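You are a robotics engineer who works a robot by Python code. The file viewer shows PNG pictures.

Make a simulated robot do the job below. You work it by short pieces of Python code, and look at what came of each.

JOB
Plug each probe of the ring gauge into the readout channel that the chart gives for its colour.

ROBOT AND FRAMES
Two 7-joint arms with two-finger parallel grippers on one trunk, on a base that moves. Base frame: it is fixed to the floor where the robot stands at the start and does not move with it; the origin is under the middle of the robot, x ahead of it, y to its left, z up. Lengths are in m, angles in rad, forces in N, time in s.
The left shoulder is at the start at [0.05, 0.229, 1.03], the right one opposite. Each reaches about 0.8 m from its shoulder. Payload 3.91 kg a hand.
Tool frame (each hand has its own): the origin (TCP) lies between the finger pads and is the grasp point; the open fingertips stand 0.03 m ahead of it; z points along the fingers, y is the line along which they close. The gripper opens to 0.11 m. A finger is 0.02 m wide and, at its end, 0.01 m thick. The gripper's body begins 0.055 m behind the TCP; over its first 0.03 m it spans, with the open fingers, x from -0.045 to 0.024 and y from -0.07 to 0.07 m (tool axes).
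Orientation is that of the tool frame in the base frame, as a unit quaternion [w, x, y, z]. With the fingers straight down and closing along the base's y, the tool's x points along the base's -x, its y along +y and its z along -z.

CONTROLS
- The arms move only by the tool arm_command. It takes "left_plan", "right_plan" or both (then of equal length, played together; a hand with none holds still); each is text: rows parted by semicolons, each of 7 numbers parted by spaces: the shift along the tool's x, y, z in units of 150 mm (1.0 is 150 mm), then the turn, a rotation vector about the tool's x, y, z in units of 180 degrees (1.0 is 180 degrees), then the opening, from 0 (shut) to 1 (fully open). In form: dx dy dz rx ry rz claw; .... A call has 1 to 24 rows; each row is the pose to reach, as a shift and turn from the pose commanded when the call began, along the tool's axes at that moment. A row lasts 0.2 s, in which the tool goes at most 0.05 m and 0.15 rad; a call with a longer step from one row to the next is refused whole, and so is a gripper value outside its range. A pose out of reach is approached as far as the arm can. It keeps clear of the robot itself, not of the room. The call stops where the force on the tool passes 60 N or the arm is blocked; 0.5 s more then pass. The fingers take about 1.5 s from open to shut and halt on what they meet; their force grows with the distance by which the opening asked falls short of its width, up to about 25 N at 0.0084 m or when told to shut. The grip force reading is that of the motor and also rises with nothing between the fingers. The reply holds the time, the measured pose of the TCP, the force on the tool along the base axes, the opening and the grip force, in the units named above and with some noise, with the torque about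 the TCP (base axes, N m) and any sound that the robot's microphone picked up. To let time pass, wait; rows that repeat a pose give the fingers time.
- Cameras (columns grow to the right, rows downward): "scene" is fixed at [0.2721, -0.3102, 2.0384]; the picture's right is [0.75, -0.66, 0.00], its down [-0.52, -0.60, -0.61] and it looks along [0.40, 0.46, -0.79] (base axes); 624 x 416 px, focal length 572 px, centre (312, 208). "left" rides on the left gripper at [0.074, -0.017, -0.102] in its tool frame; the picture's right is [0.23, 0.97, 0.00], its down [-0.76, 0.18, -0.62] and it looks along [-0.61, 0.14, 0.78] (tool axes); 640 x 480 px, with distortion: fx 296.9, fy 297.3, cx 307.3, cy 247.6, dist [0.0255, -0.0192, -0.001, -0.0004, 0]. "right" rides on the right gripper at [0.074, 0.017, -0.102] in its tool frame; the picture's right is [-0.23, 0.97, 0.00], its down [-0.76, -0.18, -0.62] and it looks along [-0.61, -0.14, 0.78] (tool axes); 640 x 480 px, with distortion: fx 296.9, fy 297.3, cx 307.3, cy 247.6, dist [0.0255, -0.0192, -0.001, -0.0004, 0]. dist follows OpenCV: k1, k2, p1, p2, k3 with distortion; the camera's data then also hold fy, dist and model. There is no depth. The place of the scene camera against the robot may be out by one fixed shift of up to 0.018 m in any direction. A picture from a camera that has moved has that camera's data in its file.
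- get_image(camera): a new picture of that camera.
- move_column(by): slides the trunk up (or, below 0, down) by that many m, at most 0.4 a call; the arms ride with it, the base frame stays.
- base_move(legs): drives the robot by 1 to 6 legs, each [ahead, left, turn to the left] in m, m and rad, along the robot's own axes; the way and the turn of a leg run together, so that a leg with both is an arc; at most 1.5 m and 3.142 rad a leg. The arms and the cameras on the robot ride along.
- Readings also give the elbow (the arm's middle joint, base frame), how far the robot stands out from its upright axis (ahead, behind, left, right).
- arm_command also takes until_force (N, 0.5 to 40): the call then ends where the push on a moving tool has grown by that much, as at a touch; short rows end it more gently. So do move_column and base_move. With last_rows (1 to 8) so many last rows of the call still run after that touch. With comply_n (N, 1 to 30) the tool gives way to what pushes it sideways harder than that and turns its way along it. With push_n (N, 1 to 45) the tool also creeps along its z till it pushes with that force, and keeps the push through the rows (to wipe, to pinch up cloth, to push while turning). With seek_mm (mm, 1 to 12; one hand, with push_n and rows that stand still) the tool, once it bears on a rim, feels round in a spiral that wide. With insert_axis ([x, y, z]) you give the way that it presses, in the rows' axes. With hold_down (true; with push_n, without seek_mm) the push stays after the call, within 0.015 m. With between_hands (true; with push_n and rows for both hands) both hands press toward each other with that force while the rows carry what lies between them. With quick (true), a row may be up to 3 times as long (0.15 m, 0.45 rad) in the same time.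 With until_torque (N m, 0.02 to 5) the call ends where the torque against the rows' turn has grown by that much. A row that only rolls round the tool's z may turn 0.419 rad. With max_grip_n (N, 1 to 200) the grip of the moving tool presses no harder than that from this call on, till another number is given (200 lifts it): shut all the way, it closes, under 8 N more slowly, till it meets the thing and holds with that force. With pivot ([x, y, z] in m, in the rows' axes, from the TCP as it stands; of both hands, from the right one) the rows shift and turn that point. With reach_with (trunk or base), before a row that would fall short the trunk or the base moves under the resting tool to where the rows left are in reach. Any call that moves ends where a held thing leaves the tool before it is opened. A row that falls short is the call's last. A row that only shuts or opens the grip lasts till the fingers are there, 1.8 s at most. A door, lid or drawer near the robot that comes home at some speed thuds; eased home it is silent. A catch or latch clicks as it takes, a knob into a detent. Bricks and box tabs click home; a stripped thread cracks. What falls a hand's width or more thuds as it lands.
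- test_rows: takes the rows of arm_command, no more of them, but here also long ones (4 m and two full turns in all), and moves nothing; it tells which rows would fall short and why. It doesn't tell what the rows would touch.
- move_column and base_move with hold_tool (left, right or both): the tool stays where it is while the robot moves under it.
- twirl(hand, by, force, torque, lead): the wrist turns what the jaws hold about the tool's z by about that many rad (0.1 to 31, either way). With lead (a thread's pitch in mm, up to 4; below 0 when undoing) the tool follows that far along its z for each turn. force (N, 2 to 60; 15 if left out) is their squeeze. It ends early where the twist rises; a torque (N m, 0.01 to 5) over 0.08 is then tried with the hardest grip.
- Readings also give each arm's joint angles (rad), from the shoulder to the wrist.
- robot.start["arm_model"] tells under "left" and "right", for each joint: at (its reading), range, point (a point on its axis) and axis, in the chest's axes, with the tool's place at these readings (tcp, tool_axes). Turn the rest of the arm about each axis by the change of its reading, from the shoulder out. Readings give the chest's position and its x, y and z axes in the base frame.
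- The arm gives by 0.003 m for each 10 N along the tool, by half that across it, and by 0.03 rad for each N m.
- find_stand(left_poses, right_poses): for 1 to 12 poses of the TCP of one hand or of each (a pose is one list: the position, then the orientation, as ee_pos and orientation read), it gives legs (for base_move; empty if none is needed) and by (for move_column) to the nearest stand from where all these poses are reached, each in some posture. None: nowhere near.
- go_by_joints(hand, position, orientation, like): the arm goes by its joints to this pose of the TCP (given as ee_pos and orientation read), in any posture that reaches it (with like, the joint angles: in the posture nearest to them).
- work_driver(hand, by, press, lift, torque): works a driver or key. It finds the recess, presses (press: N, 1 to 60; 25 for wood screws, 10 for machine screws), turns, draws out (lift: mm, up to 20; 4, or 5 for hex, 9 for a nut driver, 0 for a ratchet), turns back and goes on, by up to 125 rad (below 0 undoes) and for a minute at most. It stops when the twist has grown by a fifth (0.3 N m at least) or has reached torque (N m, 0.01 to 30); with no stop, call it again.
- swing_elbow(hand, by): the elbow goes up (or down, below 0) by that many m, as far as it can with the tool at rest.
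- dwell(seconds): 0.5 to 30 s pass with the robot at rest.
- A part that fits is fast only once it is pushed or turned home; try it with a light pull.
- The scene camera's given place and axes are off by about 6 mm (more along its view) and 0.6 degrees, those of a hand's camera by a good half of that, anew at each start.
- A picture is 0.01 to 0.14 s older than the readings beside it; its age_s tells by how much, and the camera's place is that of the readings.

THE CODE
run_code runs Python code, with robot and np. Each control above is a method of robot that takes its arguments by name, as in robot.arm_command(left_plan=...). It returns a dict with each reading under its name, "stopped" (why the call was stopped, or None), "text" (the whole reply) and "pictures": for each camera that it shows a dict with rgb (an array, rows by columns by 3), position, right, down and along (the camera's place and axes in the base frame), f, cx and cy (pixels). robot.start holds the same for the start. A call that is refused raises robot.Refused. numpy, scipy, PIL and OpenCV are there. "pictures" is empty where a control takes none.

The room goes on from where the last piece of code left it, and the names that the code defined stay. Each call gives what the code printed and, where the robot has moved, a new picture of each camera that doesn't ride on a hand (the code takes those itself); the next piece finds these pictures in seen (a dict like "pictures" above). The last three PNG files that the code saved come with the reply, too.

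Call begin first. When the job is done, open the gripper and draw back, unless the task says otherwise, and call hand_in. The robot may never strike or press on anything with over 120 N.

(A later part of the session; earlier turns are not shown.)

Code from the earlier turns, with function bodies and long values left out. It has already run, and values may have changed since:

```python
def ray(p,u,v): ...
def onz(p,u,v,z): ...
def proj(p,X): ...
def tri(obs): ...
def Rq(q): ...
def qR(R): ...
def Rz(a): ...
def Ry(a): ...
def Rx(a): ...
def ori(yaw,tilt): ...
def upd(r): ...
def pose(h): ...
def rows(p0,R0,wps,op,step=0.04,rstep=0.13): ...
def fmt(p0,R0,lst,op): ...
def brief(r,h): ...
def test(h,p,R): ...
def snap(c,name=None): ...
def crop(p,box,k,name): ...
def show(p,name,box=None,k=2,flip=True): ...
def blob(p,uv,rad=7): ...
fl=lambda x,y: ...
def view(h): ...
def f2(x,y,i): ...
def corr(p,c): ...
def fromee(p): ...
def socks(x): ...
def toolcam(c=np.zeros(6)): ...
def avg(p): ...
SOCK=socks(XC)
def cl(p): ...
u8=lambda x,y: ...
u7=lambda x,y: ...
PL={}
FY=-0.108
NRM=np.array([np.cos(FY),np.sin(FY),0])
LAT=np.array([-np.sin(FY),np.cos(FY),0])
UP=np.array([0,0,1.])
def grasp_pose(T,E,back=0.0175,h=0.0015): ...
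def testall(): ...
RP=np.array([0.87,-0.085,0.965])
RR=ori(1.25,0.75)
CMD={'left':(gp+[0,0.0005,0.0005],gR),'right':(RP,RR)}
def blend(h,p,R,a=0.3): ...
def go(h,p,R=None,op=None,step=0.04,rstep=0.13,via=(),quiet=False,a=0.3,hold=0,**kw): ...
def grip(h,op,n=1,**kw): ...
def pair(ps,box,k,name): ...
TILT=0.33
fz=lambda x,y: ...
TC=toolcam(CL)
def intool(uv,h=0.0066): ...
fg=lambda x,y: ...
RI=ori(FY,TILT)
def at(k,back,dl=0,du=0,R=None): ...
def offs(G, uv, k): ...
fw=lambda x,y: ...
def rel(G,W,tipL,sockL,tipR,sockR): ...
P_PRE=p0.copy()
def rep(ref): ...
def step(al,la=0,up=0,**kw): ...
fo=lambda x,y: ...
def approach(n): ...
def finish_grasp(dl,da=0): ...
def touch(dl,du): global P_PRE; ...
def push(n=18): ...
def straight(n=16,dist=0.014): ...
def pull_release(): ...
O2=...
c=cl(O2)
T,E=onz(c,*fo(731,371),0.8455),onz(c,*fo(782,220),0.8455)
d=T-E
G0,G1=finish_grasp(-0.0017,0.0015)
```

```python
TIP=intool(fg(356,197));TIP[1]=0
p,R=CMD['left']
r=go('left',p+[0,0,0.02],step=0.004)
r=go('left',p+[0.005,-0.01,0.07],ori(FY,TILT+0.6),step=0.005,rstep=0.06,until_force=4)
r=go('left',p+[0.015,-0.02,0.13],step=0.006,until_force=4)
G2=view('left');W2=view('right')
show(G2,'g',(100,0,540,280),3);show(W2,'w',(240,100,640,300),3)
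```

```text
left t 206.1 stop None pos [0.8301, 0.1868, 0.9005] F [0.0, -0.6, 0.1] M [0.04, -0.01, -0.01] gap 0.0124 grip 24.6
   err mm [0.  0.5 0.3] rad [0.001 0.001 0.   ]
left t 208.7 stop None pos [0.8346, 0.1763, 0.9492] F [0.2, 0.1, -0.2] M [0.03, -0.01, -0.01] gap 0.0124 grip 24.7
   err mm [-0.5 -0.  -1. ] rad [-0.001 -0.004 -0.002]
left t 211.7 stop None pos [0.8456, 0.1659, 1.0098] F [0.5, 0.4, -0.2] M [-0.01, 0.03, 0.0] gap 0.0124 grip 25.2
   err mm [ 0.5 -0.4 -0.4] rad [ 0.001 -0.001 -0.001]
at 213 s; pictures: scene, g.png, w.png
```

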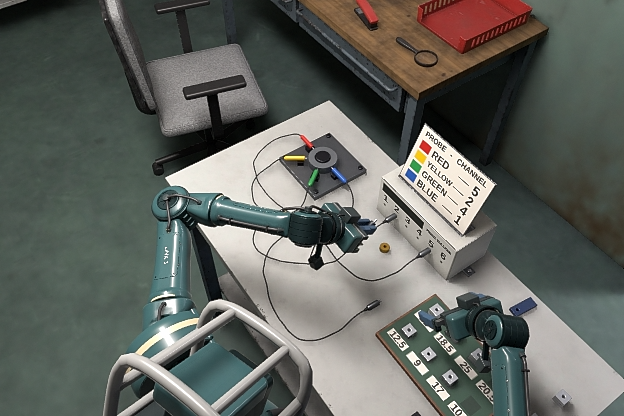

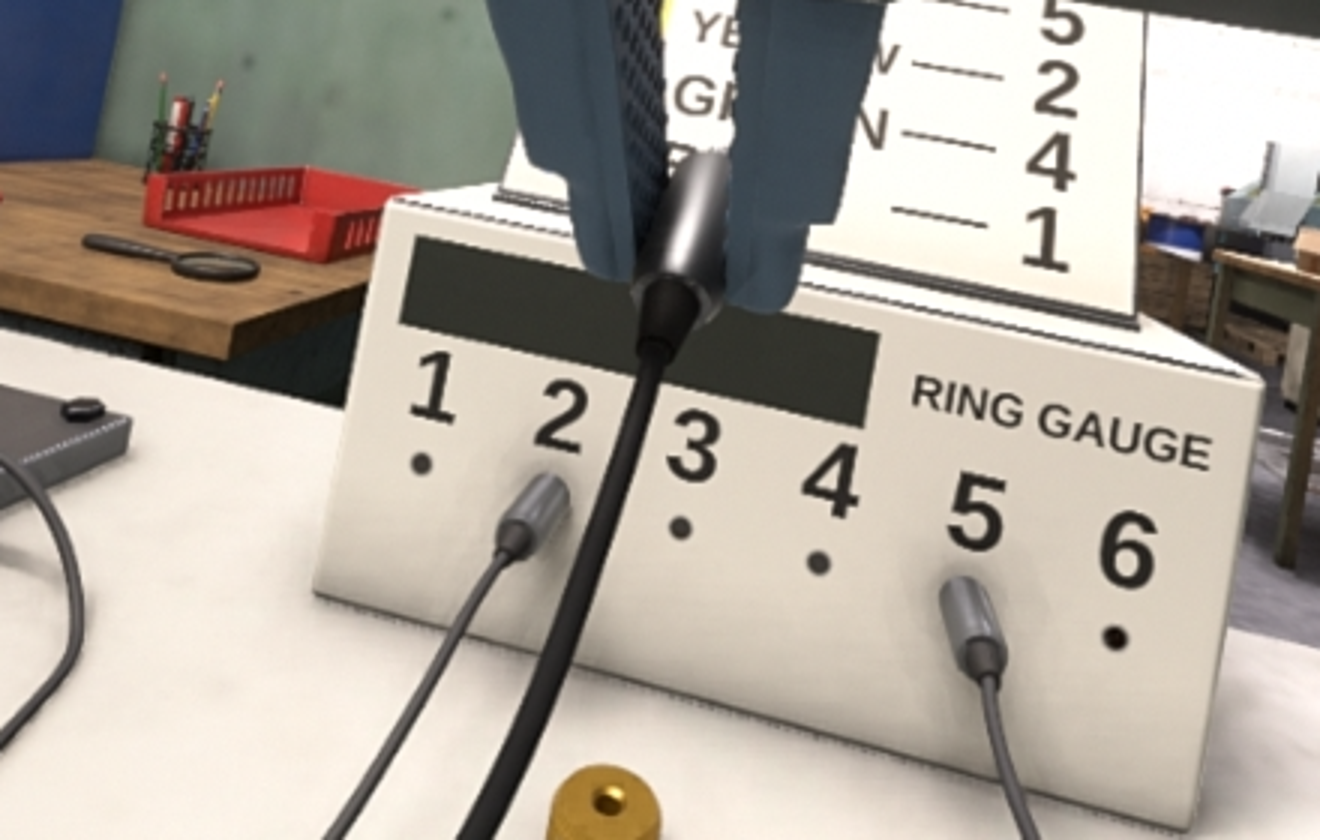

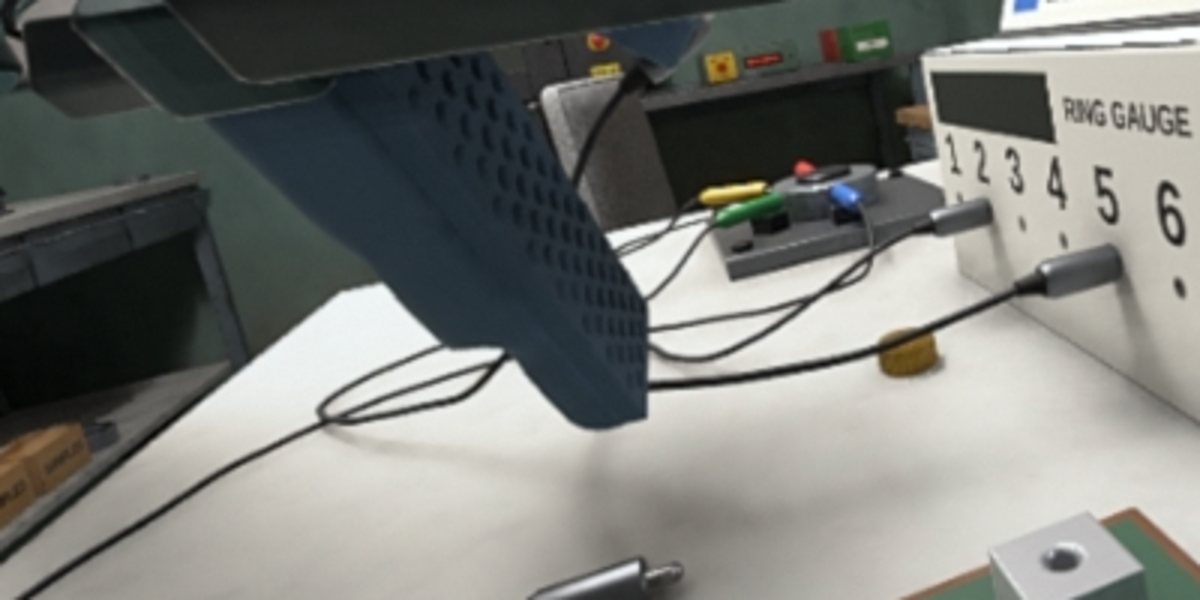

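```python
r=go('left',[0.885,0.128,0.985],ori(FY,TILT+0.35),step=0.008,rstep=0.06,until_force=4)
r=go('left',at(4,0.04,0,0.005),RI,step=0.008,rstep=0.06,until_force=4)
r=go('left',at(4,0.011,0.0005,0.0008),RI,step=0.005,until_force=3)
G3=view('left');W3=view('right')
pair([G1,G3],(270,150,340,270),7,'g');show(W3,'w',(265,190,325,235),16)
print(proj(cl(G3),SOCK[3]),proj(TC,TIP))
```

```text
left t 215.6 stop None pos [0.8853, 0.1273, 0.9848] F [-0.9, -1.0, -0.5] M [-0.01, 0.02, 0.04] gap 0.0124 grip 25.2
   err mm [ 0.3 -0.7 -0.2] rad [ 0.002 -0.007  0.   ]
left t 219.3 stop None pos [0.9268, 0.119, 0.9192] F [-0.8, 0.4, -0.2] M [-0.01, -0.01, -0.03] gap 0.0124 grip 25.2
   err mm [0.2 0.4 1.2] rad [-0.     0.004  0.   ]
left t 221.0 stop None pos [0.9562, 0.1153, 0.9136] F [0.3, 0.4, 0.0] M [0.01, -0.01, 0.01] gap 0.0124 grip 25.0
   err mm [ 0.7 -0.7 -0.2] rad [-0.     0.004  0.   ]
[297.4243 236.7057] [299.8381 226.6045]
at 222 s; pictures: scene, g.png, w.png
```

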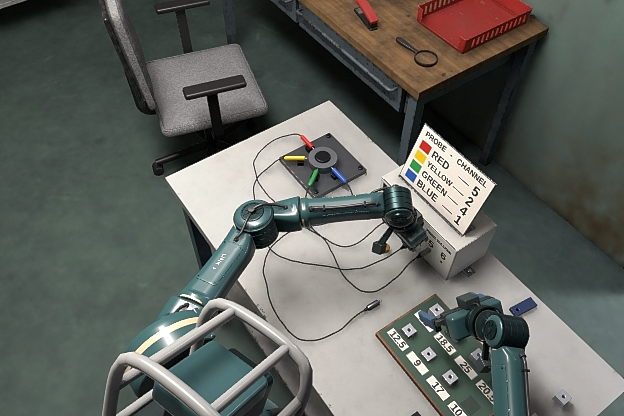

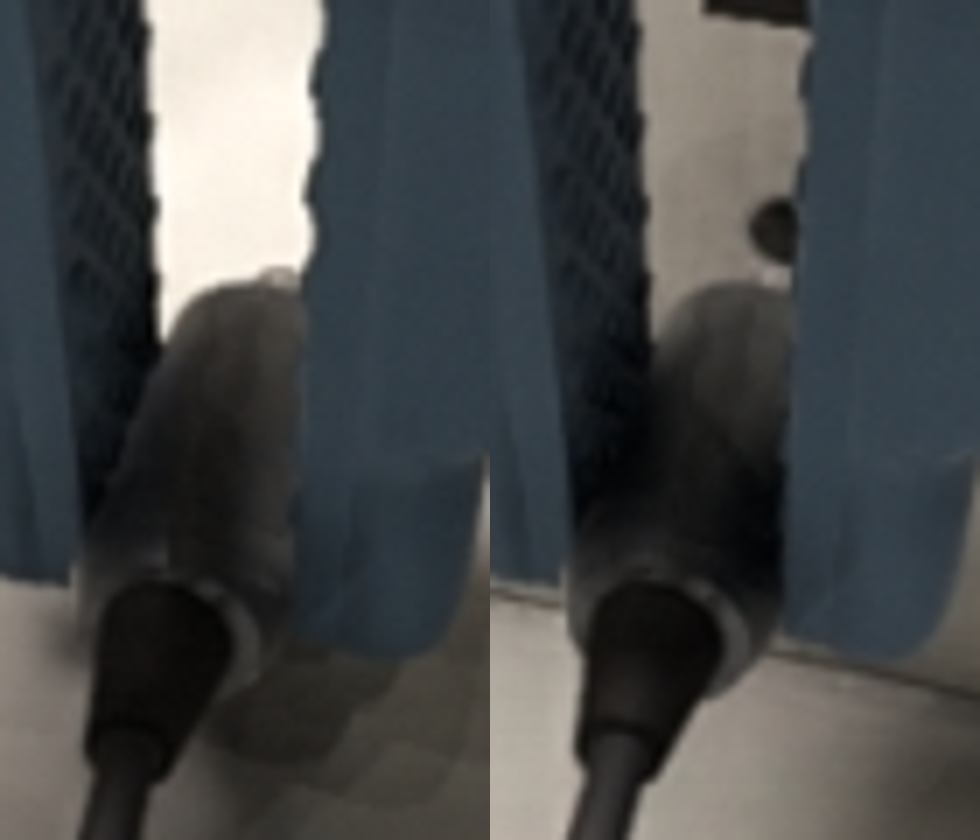

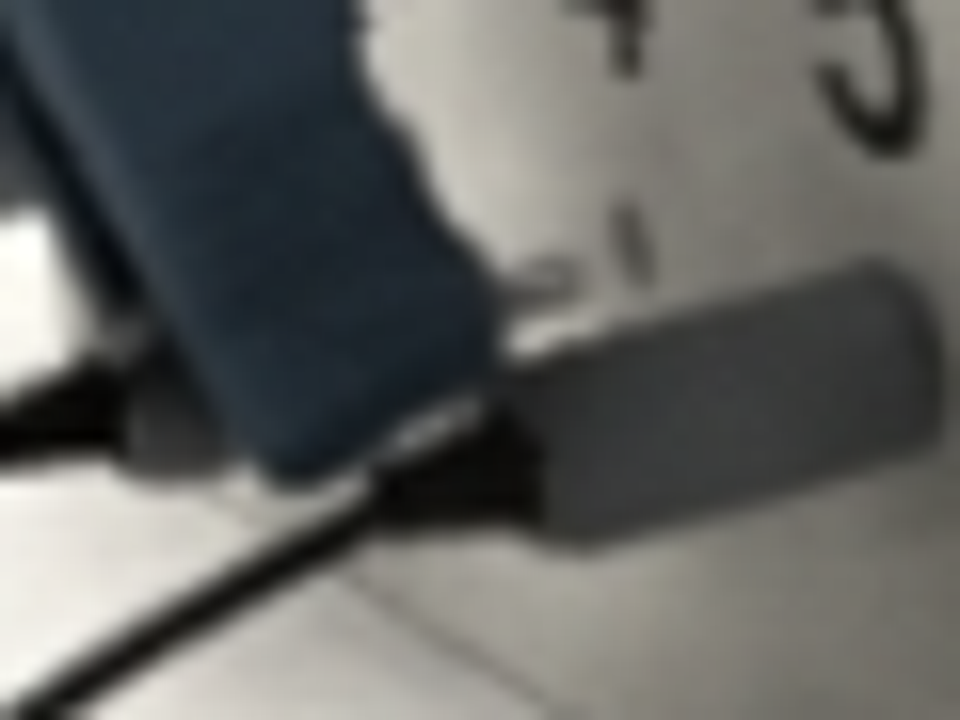

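```python
print(offs(G3,(296.9,236.5),4))
d=rel(G3,W3,(299.3,226.7),(296.9,236.5),(290.0,217.06),(284.9,219.06))
touch(float(np.clip(d@LAT+0.0002,-0.002,0.002)),float(np.clip(d[2]-0.0002,-0.002,0.002)))
G4=view('left');W4=view('right')
pair([G3,G4],(270,150,340,270),7,'g');show(W4,'w',(265,190,325,235),16)
```

```text
(array([ 0.0102,  0.0003, -0.0005]), array([-0.    , -0.0003, -0.0001]))
tip [0.9841 0.1115 0.8894] [0.0008, 0.0008] sock [0.9915 0.1109 0.8903] [0.0005, 0.0005] along,lat,up mm [7.49 0.24 0.92]
stopped in row 6 (left hand): the force on the tool changed by as much as was asked; the commanded pose now lies on the row's line, as far along as the tool got
  along,lat,up mm [ 3.6  0.7 -0.2] F [ 0.8 -1.   0.9] gap 0.0124 []
  along,lat,up mm [ 3.5  0.7 -0.3] F [ 0.4 -1.6  0.7] gap 0.0124 []
at 226 s; pictures: scene, g.png, w.png
```

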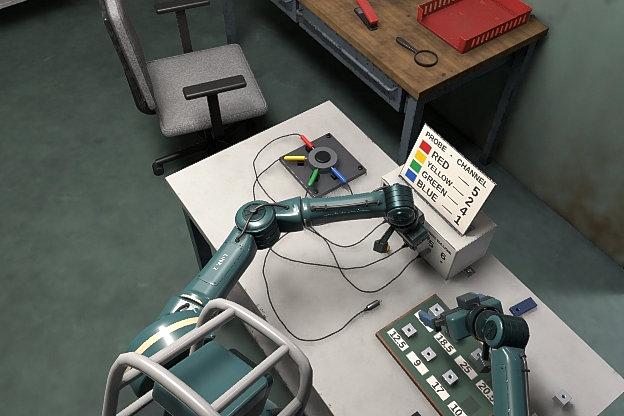

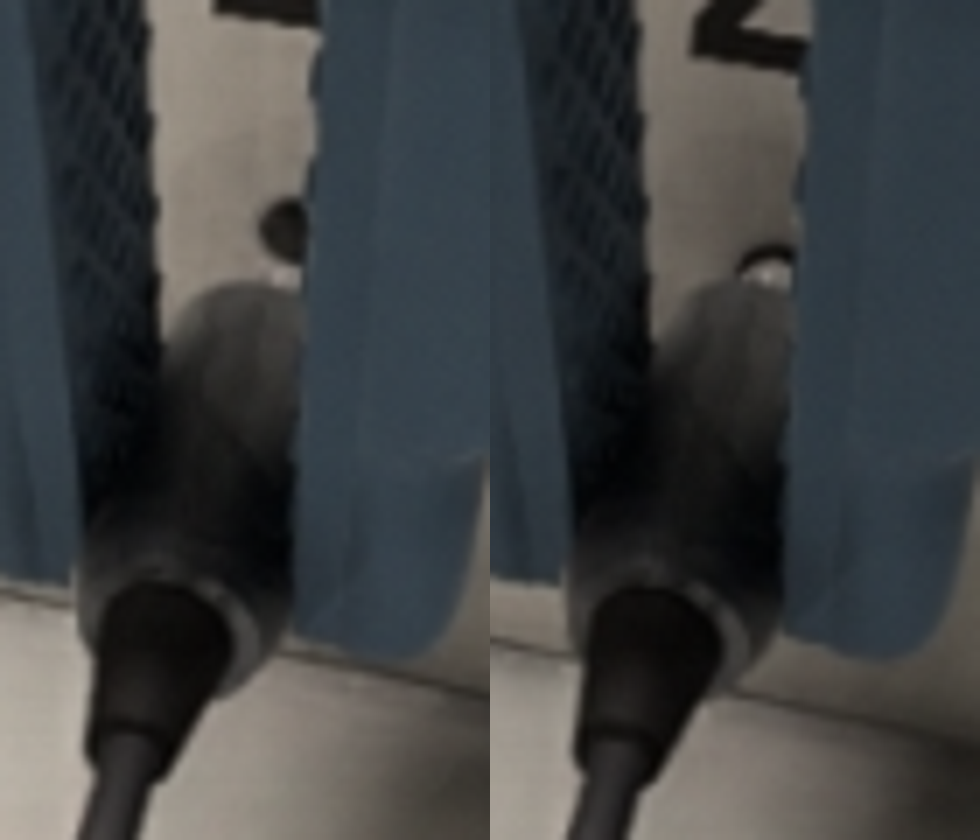

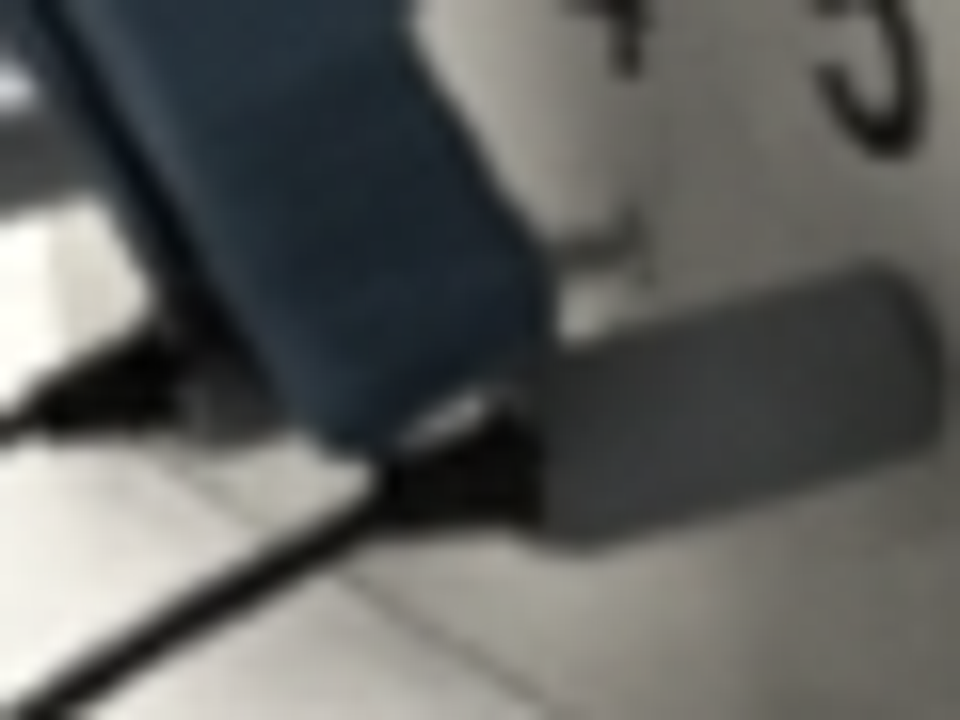

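```python
F=step(0.8,-0.3,0.3)
F=step(1.0)
F=step(1.0)
G5=view('left');pair([G4,G5],(270,150,340,270),7,'g')
```

```text
along,lat,up mm [3.7 0.8 0. ] F [-1.5 -2.9 -1. ] gap 0.0124 []
  along,lat,up mm [ 4.8 -0.1  0.8] F [-1.1 -2.1 -2.3] gap 0.0124 []
  along,lat,up mm [6.1 0.8 0.5] F [-3.6 -1.9 -1.9] gap 0.0124 []
at 229 s; pictures: scene, g.png
```

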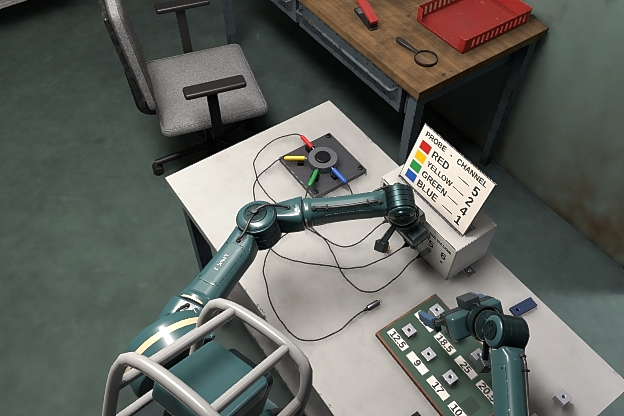

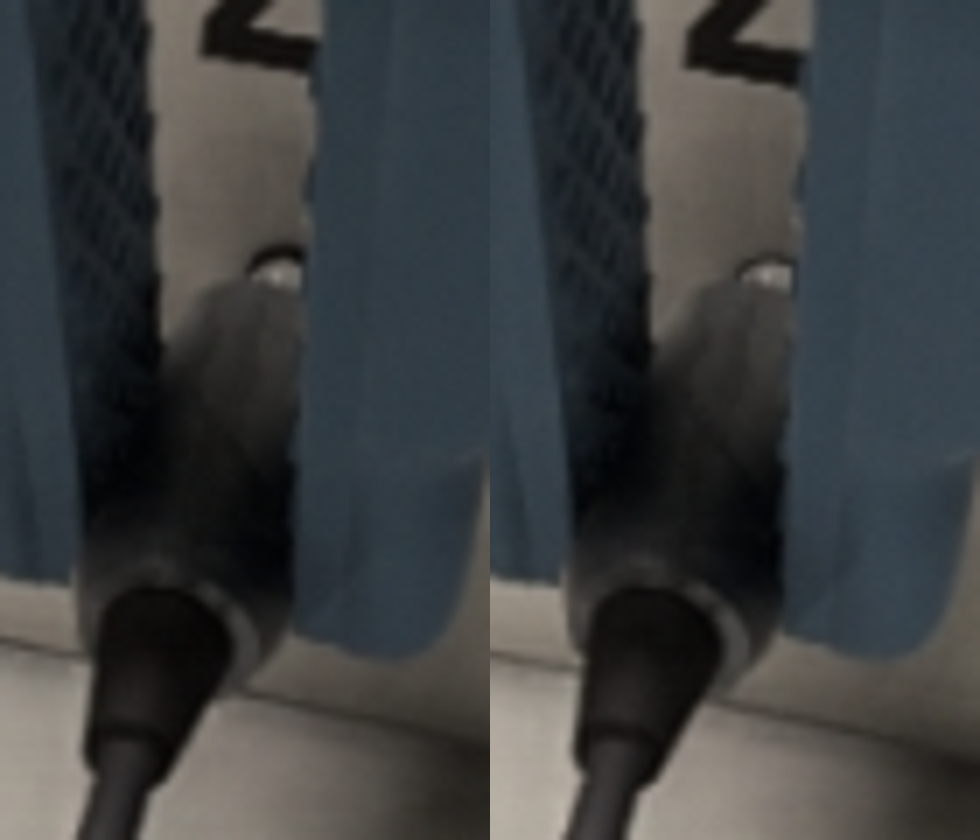

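```python
F=step(0.0,-0.4,-0.4)
r=straight(14)
G6=view('left');W6=view('right');rep(P_PRE)
pair([G5,G6],(270,150,340,270),7,'g');show(W6,'w',(265,190,325,235),16)
```

```text
along,lat,up mm [6.4 0.6 0.5] F [-2.8 -1.3 -1. ] gap 0.0124 []
stopped in row 20 (left hand): the force on the tool changed by as much as was asked; the commanded pose now lies on the row's line, as far along as the tool got
  along,lat,up mm [12.2  0.6  0.3] F [-5.2 -1.8  1.1] gap 0.0124 ['heard: snap']
  along,lat,up mm [12.   0.5  0.2] F [-7.5 -0.1  0.4] gap 0.0124 []
at 236 s; pictures: scene, g.png, w.png
```

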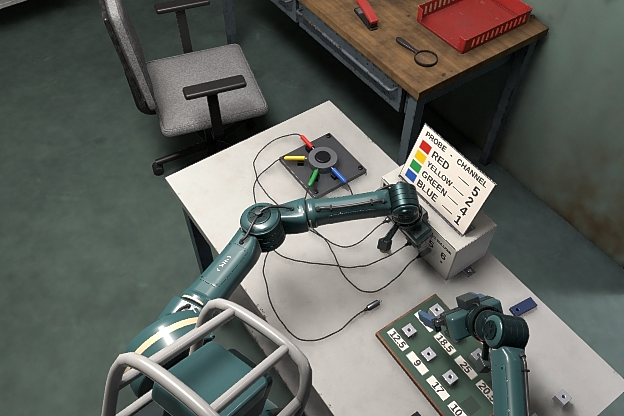

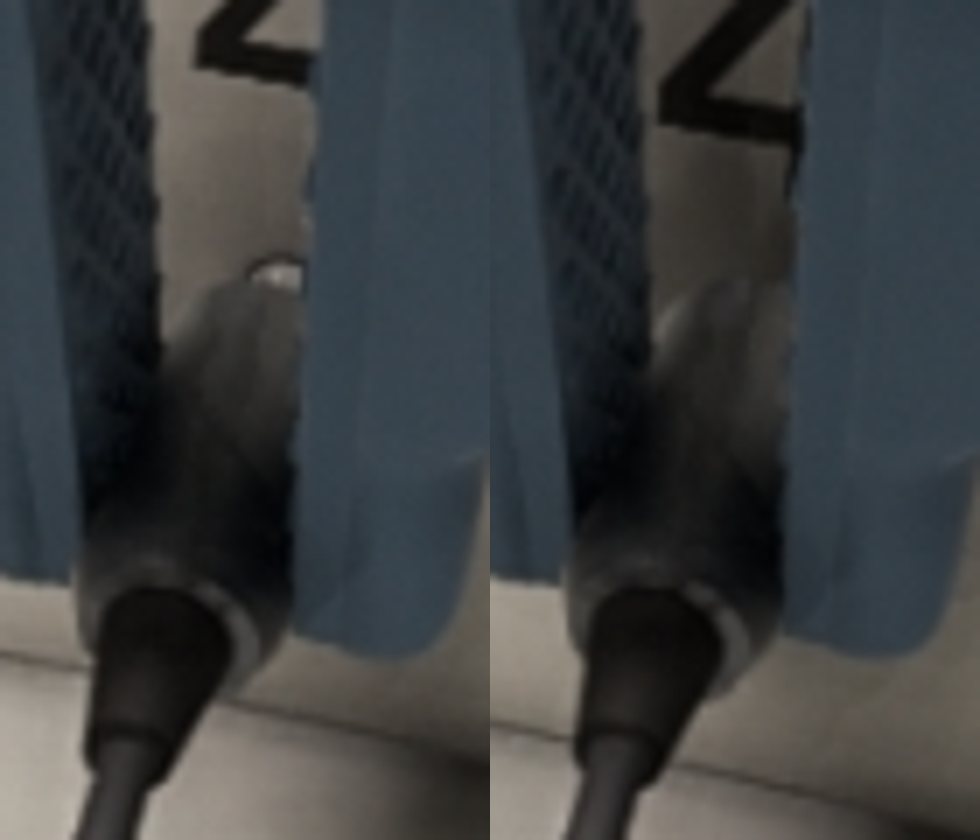

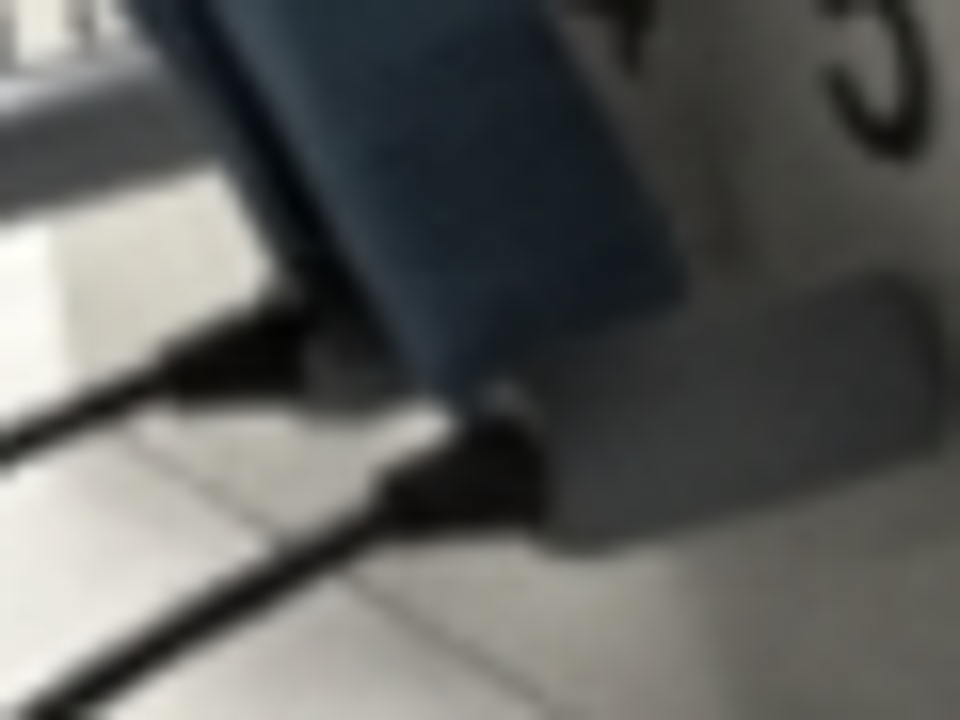

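```python
if pull_release():
    W8=view('right');show(W8,'w2',(240,170,360,250),9)
    r=go('left',[0.76,0.15,1.06],ori(FY,0.1),op=0.7)
    O1=view('left');show(O1,'o1',(0,0,640,300),2.2,True)
    r=go('left',[0.80,0.075,0.94],ori(FY,0.1),op=0.5,step=0.025)
    O2=view('left');show(O2,'o2',(0,0,640,300),2.2,False)
```

```text
along,lat,up mm [11.9  0.5  0.1] F [-2.4 -0.7 -0.2] gap 0.0124 []
  along,lat,up mm [12.   0.5  0.1] F [-3.5  0.4 -0.2] gap 0.0124 []
  along,lat,up mm [11.9  0.5  0. ] F [-0.5  0.5  0.1] gap 0.0124 []
  along,lat,up mm [11.8  0.6  0. ] F [ 3.  -0.9  0.6] gap 0.0124 []
  along,lat,up mm [11.8  0.6 -0.1] F [ 0.9 -0.5  2.7] gap 0.0124 []
left t 241.0 stop None pos [0.9717, 0.1142, 0.9144] F [0.4, -0.5, 0.3] M [-0.04, 0.02, 0.01] gap 0.0254 grip 0.0
left t 242.6 stop None pos [0.9555, 0.1167, 0.9425] F [-0.5, -0.1, -0.2] M [-0.02, 0.05, -0.02] gap 0.0254 grip 0.1
   err mm [ 1.9 -0.4 -0.7] rad [ 0.001 -0.005  0.003]
left t 243.3 stop None pos [0.9261, 0.1198, 0.9529] F [0.1, 0.1, -0.4] M [0.01, 0.02, 0.0] gap 0.0254 grip 0.1
   err mm [ 1.7 -0.4 -0.1] rad [ 0.001 -0.004  0.002]
left t 245.2 stop None pos [0.7631, 0.1507, 1.0582] F [0.8, -0.2, -0.5] M [-0.04, -0.02, 0.03] gap 0.0772 grip 0.2
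   err mm [ 3.1  0.7 -1.8] rad [-0.003 -0.004  0.004]
left t 247.3 stop None pos [0.8014, 0.0741, 0.9391] F [0.2, -1.1, 0.9] M [-0.01, 0.01, 0.02] gap 0.0555 grip 0.0
   err mm [ 1.4 -0.9 -0.9] rad [-0.002  0.002 -0.   ]
at 248 s; pictures: scene, w2.png, o1.png, o2.png
```

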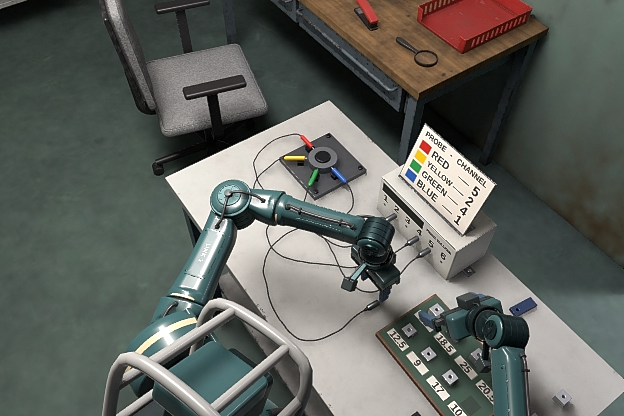

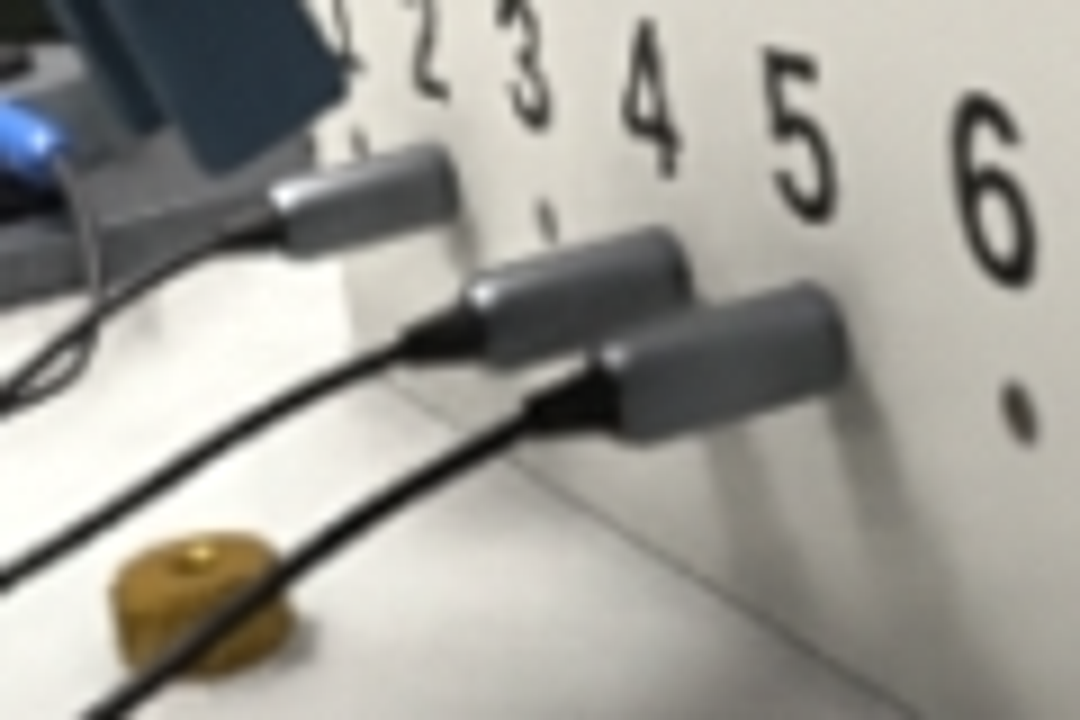

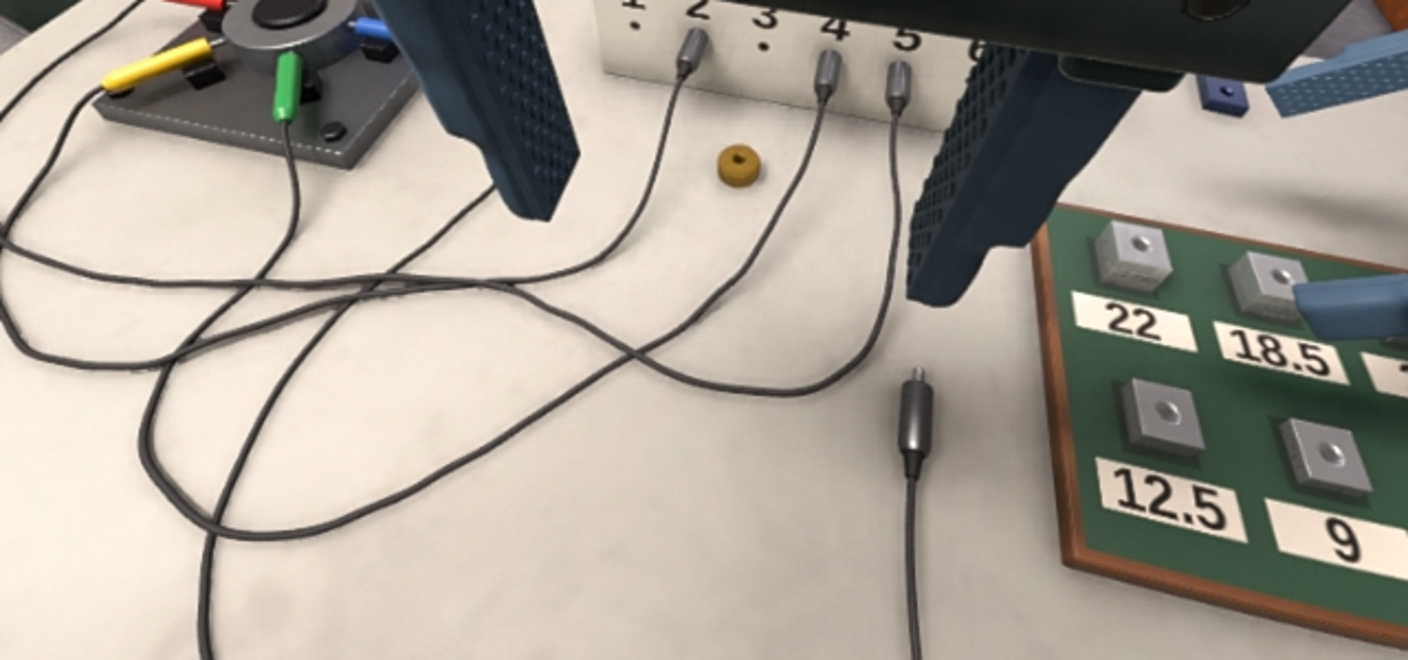

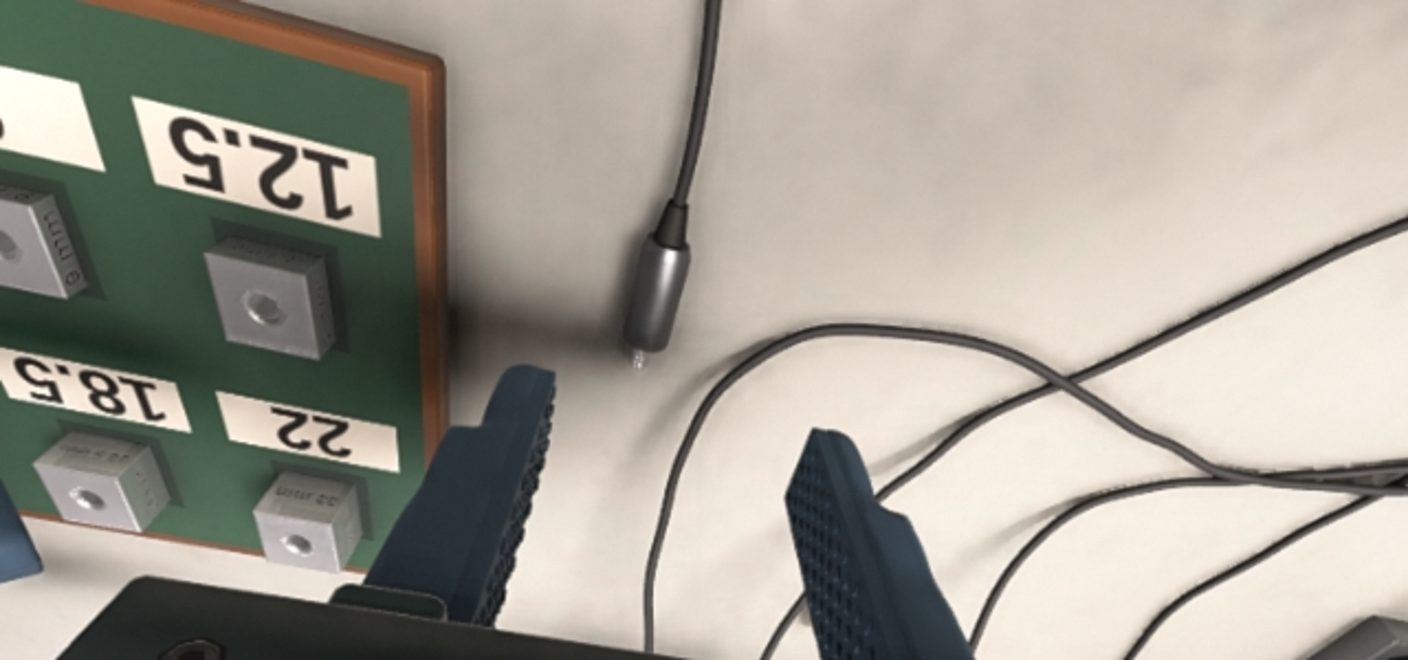

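```python
r=go('right',RP+[0.0,-0.04,0.03],RR)
c=cl(O2)
T,E=onz(c,*fo(639,359),0.8455),onz(c,*fo(678,203),0.8455);d=T-E
print(T,E,np.linalg.norm(d),np.arctan2(d[1],d[0]));PL['blue']=(T,E)
v,gp,gR,gd=approach('blue')
```

```text
right t 248.6 stop None pos [0.8668, -0.128, 0.9954] F [0.3, 0.1, 0.4] M [0.02, 0.01, 0.0] gap 0.1098 grip 0.0
   err mm [-3.2 -3.   0.4] rad [-0.003 -0.001 -0.005]
[0.821  0.0618 0.8455] [0.7758 0.0686 0.8455] 0.045778114750156175 -0.1494739720025188
left t 249.3 stop None pos [0.7923, 0.0657, 0.9064] F [0.1, 0.1, -0.2] M [-0.02, 0.0, 0.03] gap 0.0311 grip 0.1
   err mm [ 0.8 -0.6  0.8] rad [ 0.005  0.001 -0.004]
left t 250.0 stop None pos [0.7904, 0.0648, 0.8867] F [0.3, 0.3, 0.7] M [-0.01, -0.01, -0.01] gap 0.0311 grip 0.0
   err mm [-1.1 -1.5  0.1] rad [-0.003  0.002 -0.003]
left t 251.0 stop None pos [0.7915, 0.0669, 0.878] F [0.3, 0.1, 0.3] M [0.01, -0.02, -0.05] gap 0.0311 grip 0.0
   err mm [-0.   0.6  1.4] rad [-0.003  0.002 -0.003]
at 251 s; pictures: scene, v.png
```

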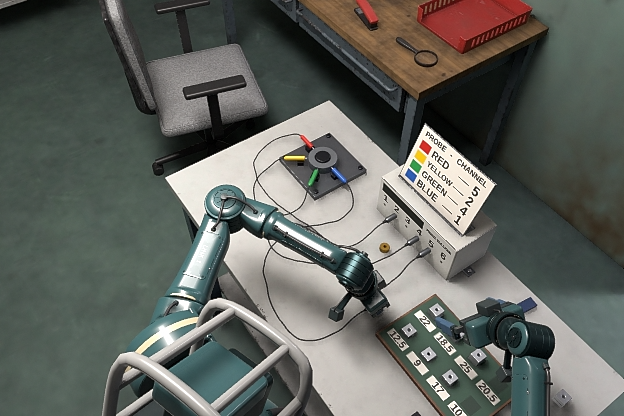

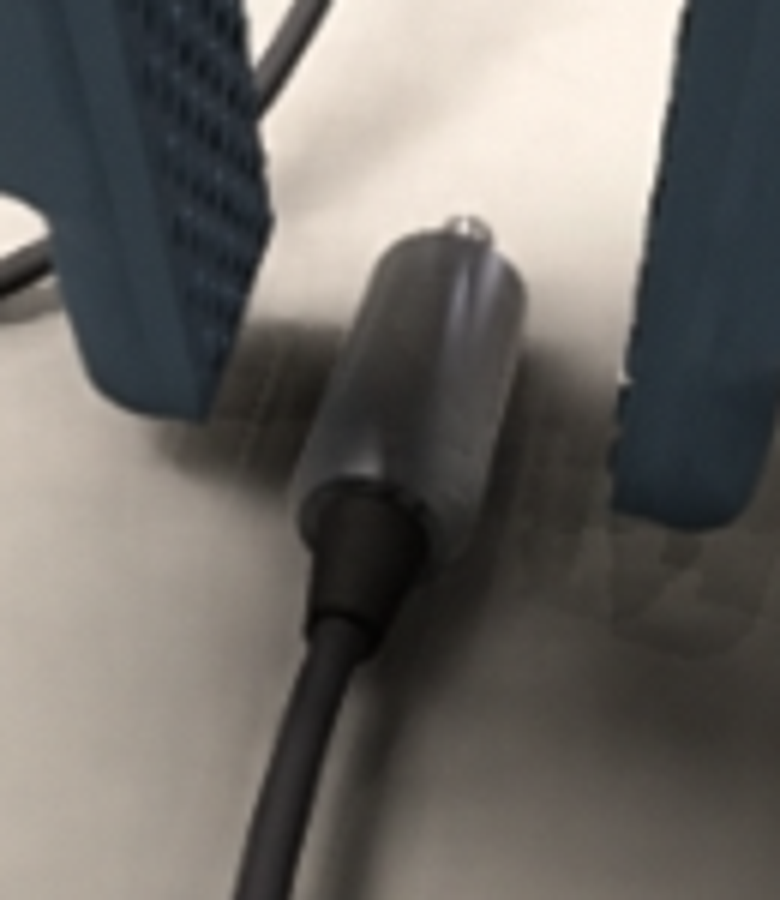

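```python
G0,G1=finish_grasp(-0.0008,0.0)
```

```text
left t 251.9 stop None pos [0.7906, 0.0649, 0.878] F [0.0, 0.0, -0.4] M [0.02, 0.02, -0.02] gap 0.0311 grip 0.0
   err mm [-0.8 -0.8  1. ] rad [-0.002  0.001 -0.   ]
left t 254.1 stop stopped in row 8 (left hand): the force on the tool changed by as much as was asked; the commanded pose now lies on the row's line, as far along as the tool got pos [0.7909, 0.0659, 0.872] F [0.7, -0.1, 0.8] M [0.02, 0.01, 0.01] gap 0.0311 grip 0.2
   err mm [-0.4  0.3  6.9] rad [-0.002  0.001 -0.   ]
left t 254.8 stop None pos [0.7909, 0.0659, 0.872] F [0.2, 0.5, -0.3] M [-0.03, 0.01, -0.01] gap 0.0182 grip 0.1
left t 256.0 stop None pos [0.7909, 0.0659, 0.872] F [-0.4, 0.1, -0.6] M [-0.02, -0.01, -0.01] gap 0.0121 grip 25.2
left t 257.8 stop None pos [0.7918, 0.0658, 0.8796] F [0.1, 0.2, -0.6] M [0.02, 0.01, 0.01] gap 0.0121 grip 25.0
   err mm [ 0.9 -0.1 -0.4] rad [-0.002  0.001 -0.   ]
left t 258.3 stop None pos [0.7917, 0.0657, 0.8795] F [-0.8, -0.1, -0.6] M [-0.02, 0.01, 0.0] gap 0.0121 grip 24.8
at 258 s; pictures: scene, g.png
```

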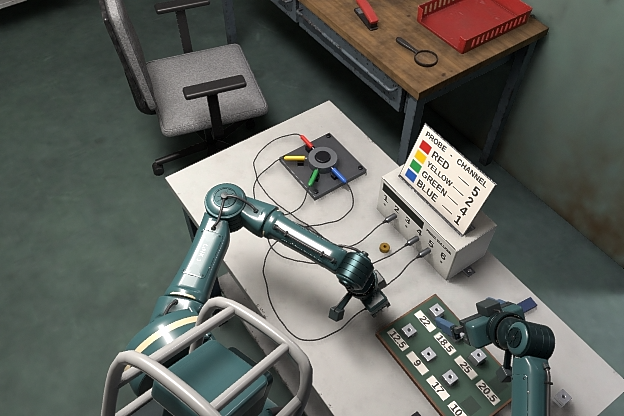

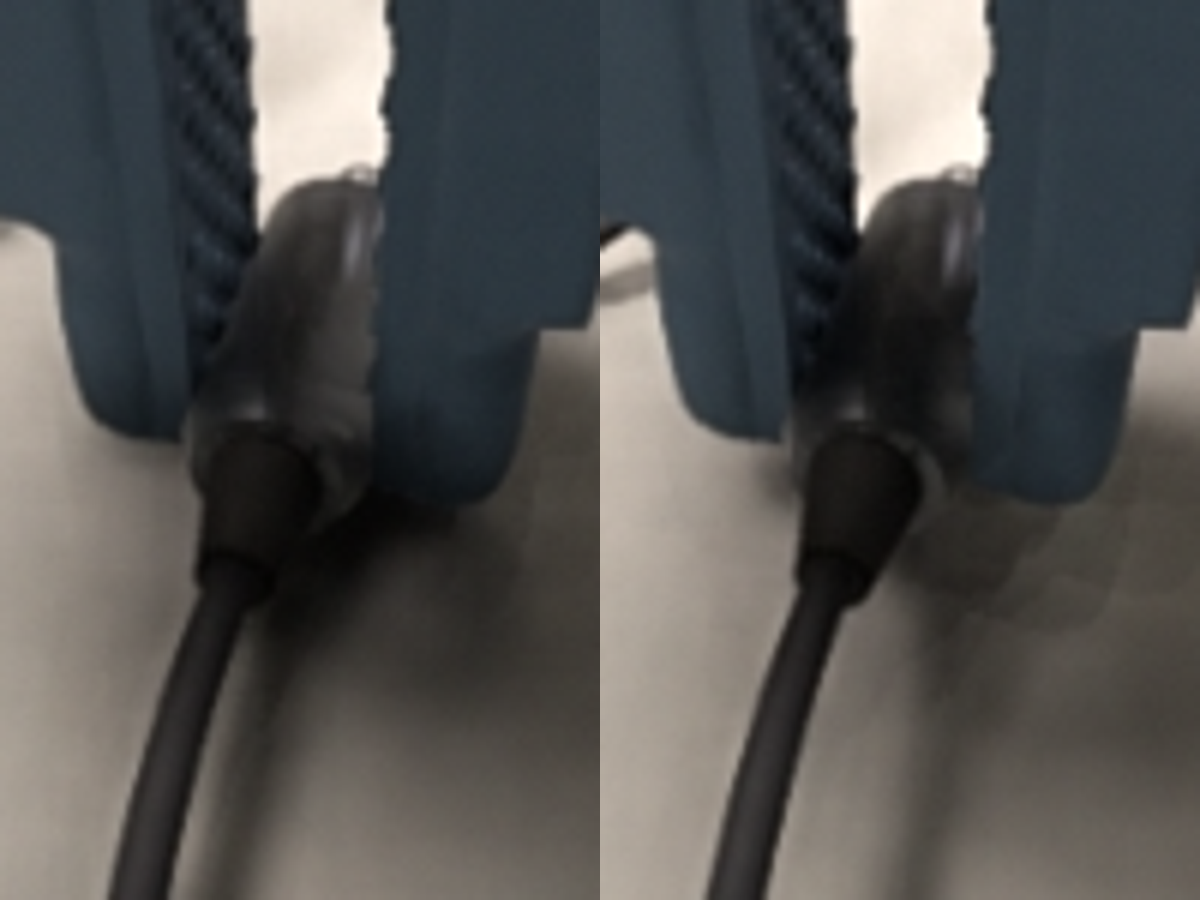

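```python
TIP=intool(fg(357,193));TIP[1]=0
p,R=CMD['left']
r=go('left',p+[0,0,0.02],step=0.004)
r=go('left',p+[0.015,0.01,0.085],RI,step=0.007,until_force=4)
r=go('left',[0.86,0.26,0.965],RI,step=0.008,until_force=4)
r=go('right',[0.905,-0.05,1.0],ori(1.4,0.75),step=0.02,until_force=5)
r=go('left',at(1,0.04,0,0.005),RI,step=0.008,until_force=4)
r=go('left',at(1,0.011,0.0005,0.001),RI,step=0.005,until_force=3)
G3=view('left');W3=view('right')
uv=proj(W3,SOCK[0]);bx=(int(uv[0])-25,int(uv[1])-25,int(uv[0])+35,int(uv[1])+20);print(bx)
pair([G1,G3],(270,150,340,270),7,'g');show(W3,'w',bx,16)
print(proj(cl(G3),SOCK[0]),proj(TC,TIP))
```

```text
left t 259.9 stop None pos [0.7912, 0.0658, 0.8993] F [-0.6, 0.3, -0.3] M [0.04, 0.0, 0.02] gap 0.0121 grip 24.9
   err mm [ 0.1 -0.1 -0.6] rad [-0.002  0.001 -0.   ]
left t 263.0 stop None pos [0.8062, 0.0747, 0.9654] F [-1.1, 0.3, 0.4] M [-0.04, 0.0, -0.02] gap 0.0121 grip 24.9
   err mm [ 0.1 -1.2  0.5] rad [-0.006  0.    -0.001]
left t 271.6 stop None pos [0.8597, 0.2602, 0.9659] F [0.3, 0.6, -0.1] M [0.01, -0.03, 0.01] gap 0.0121 grip 25.2
   err mm [-0.3  0.2  0.9] rad [ 0.002 -0.002 -0.001]
right t 275.5 stop None pos [0.9025, -0.0502, 0.9987] F [0.0, -0.1, -0.5] M [0.01, 0.03, 0.0] gap 0.1098 grip 0.0
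   err mm [-2.5 -0.2 -1.3] rad [-0.003  0.004  0.   ]
left t 279.6 stop None pos [0.9382, 0.2447, 0.9183] F [0.3, 0.7, -0.3] M [0.0, -0.01, 0.0] gap 0.0121 grip 25.3
   err mm [-1.2  0.7  0.3] rad [ 0.004 -0.002 -0.001]
left t 281.3 stop None pos [0.9681, 0.2406, 0.9138] F [-0.1, -0.2, 0.6] M [0.05, -0.01, 0.02] gap 0.0121 grip 24.8
   err mm [-0.2 -0.8 -0.2] rad [ 0.002 -0.002 -0.001]
(268, 182, 328, 227)
[295.542  237.0464] [299.6217 227.2619]
at 282 s; pictures: scene, g.png, w.png
```

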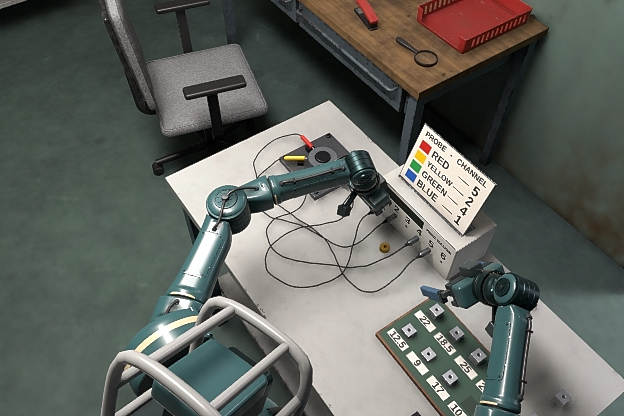

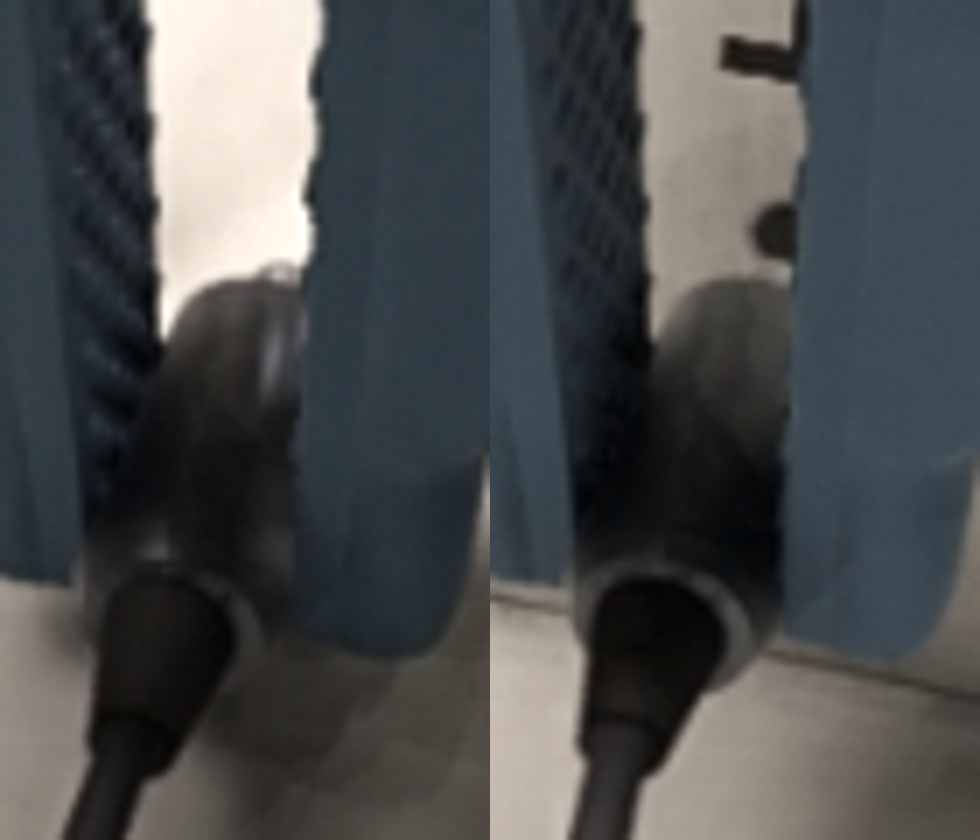

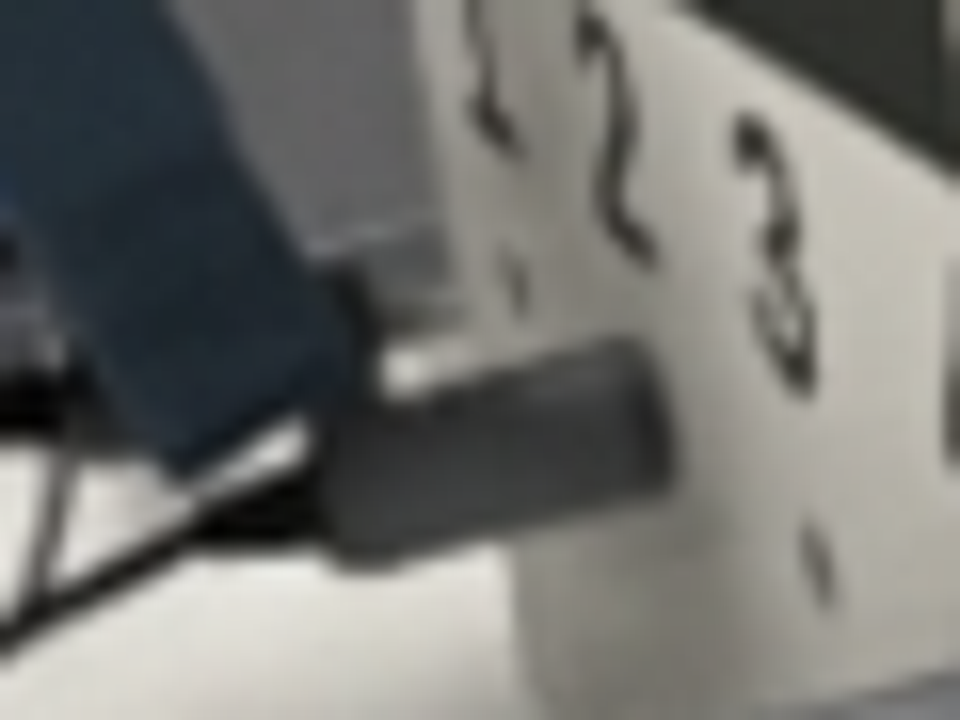

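```python
o,_=offs(G3,(296.8,236.2),1);print(o)
fw=lambda x,y:(bx[2]-x/16-.5,bx[3]-y/16-.5)
d=rel(G3,W3,(299.2,227.5),(296.8,236.2),fw(437,305),fw(515,283))
dl=o[1]-0.0002;du=(o[2]+0.0013+d[2])/2;print(dl,du)
touch(float(np.clip(dl,-0.002,0.002)),float(np.clip(du,-0.002,0.002)))
G4=view('left');W4=view('right')
pair([G3,G4],(270,150,340,270),7,'g');show(W4,'w',bx,16)
```

```text
[ 0.0109  0.0003 -0.0016]
tip [0.9978 0.238  0.8894] [0.0009, 0.0009] sock [1.0055 0.2373 0.8898] [0.0008, 0.0008] along,lat,up mm [7.79 0.17 0.36]
0.0001404402016870013 2.917553822541269e-05
stopped in row 9 (left hand): the force on the tool changed by as much as was asked; the commanded pose now lies on the row's line, as far along as the tool got
  along,lat,up mm [5.2 0.1 0.8] F [-1.3  1.1 -0.4] gap 0.0121 []
  along,lat,up mm [ 5.2 -0.   0.8] F [-0.1  0.3 -0.7] gap 0.0121 []
at 287 s; pictures: scene, g.png, w.png
```

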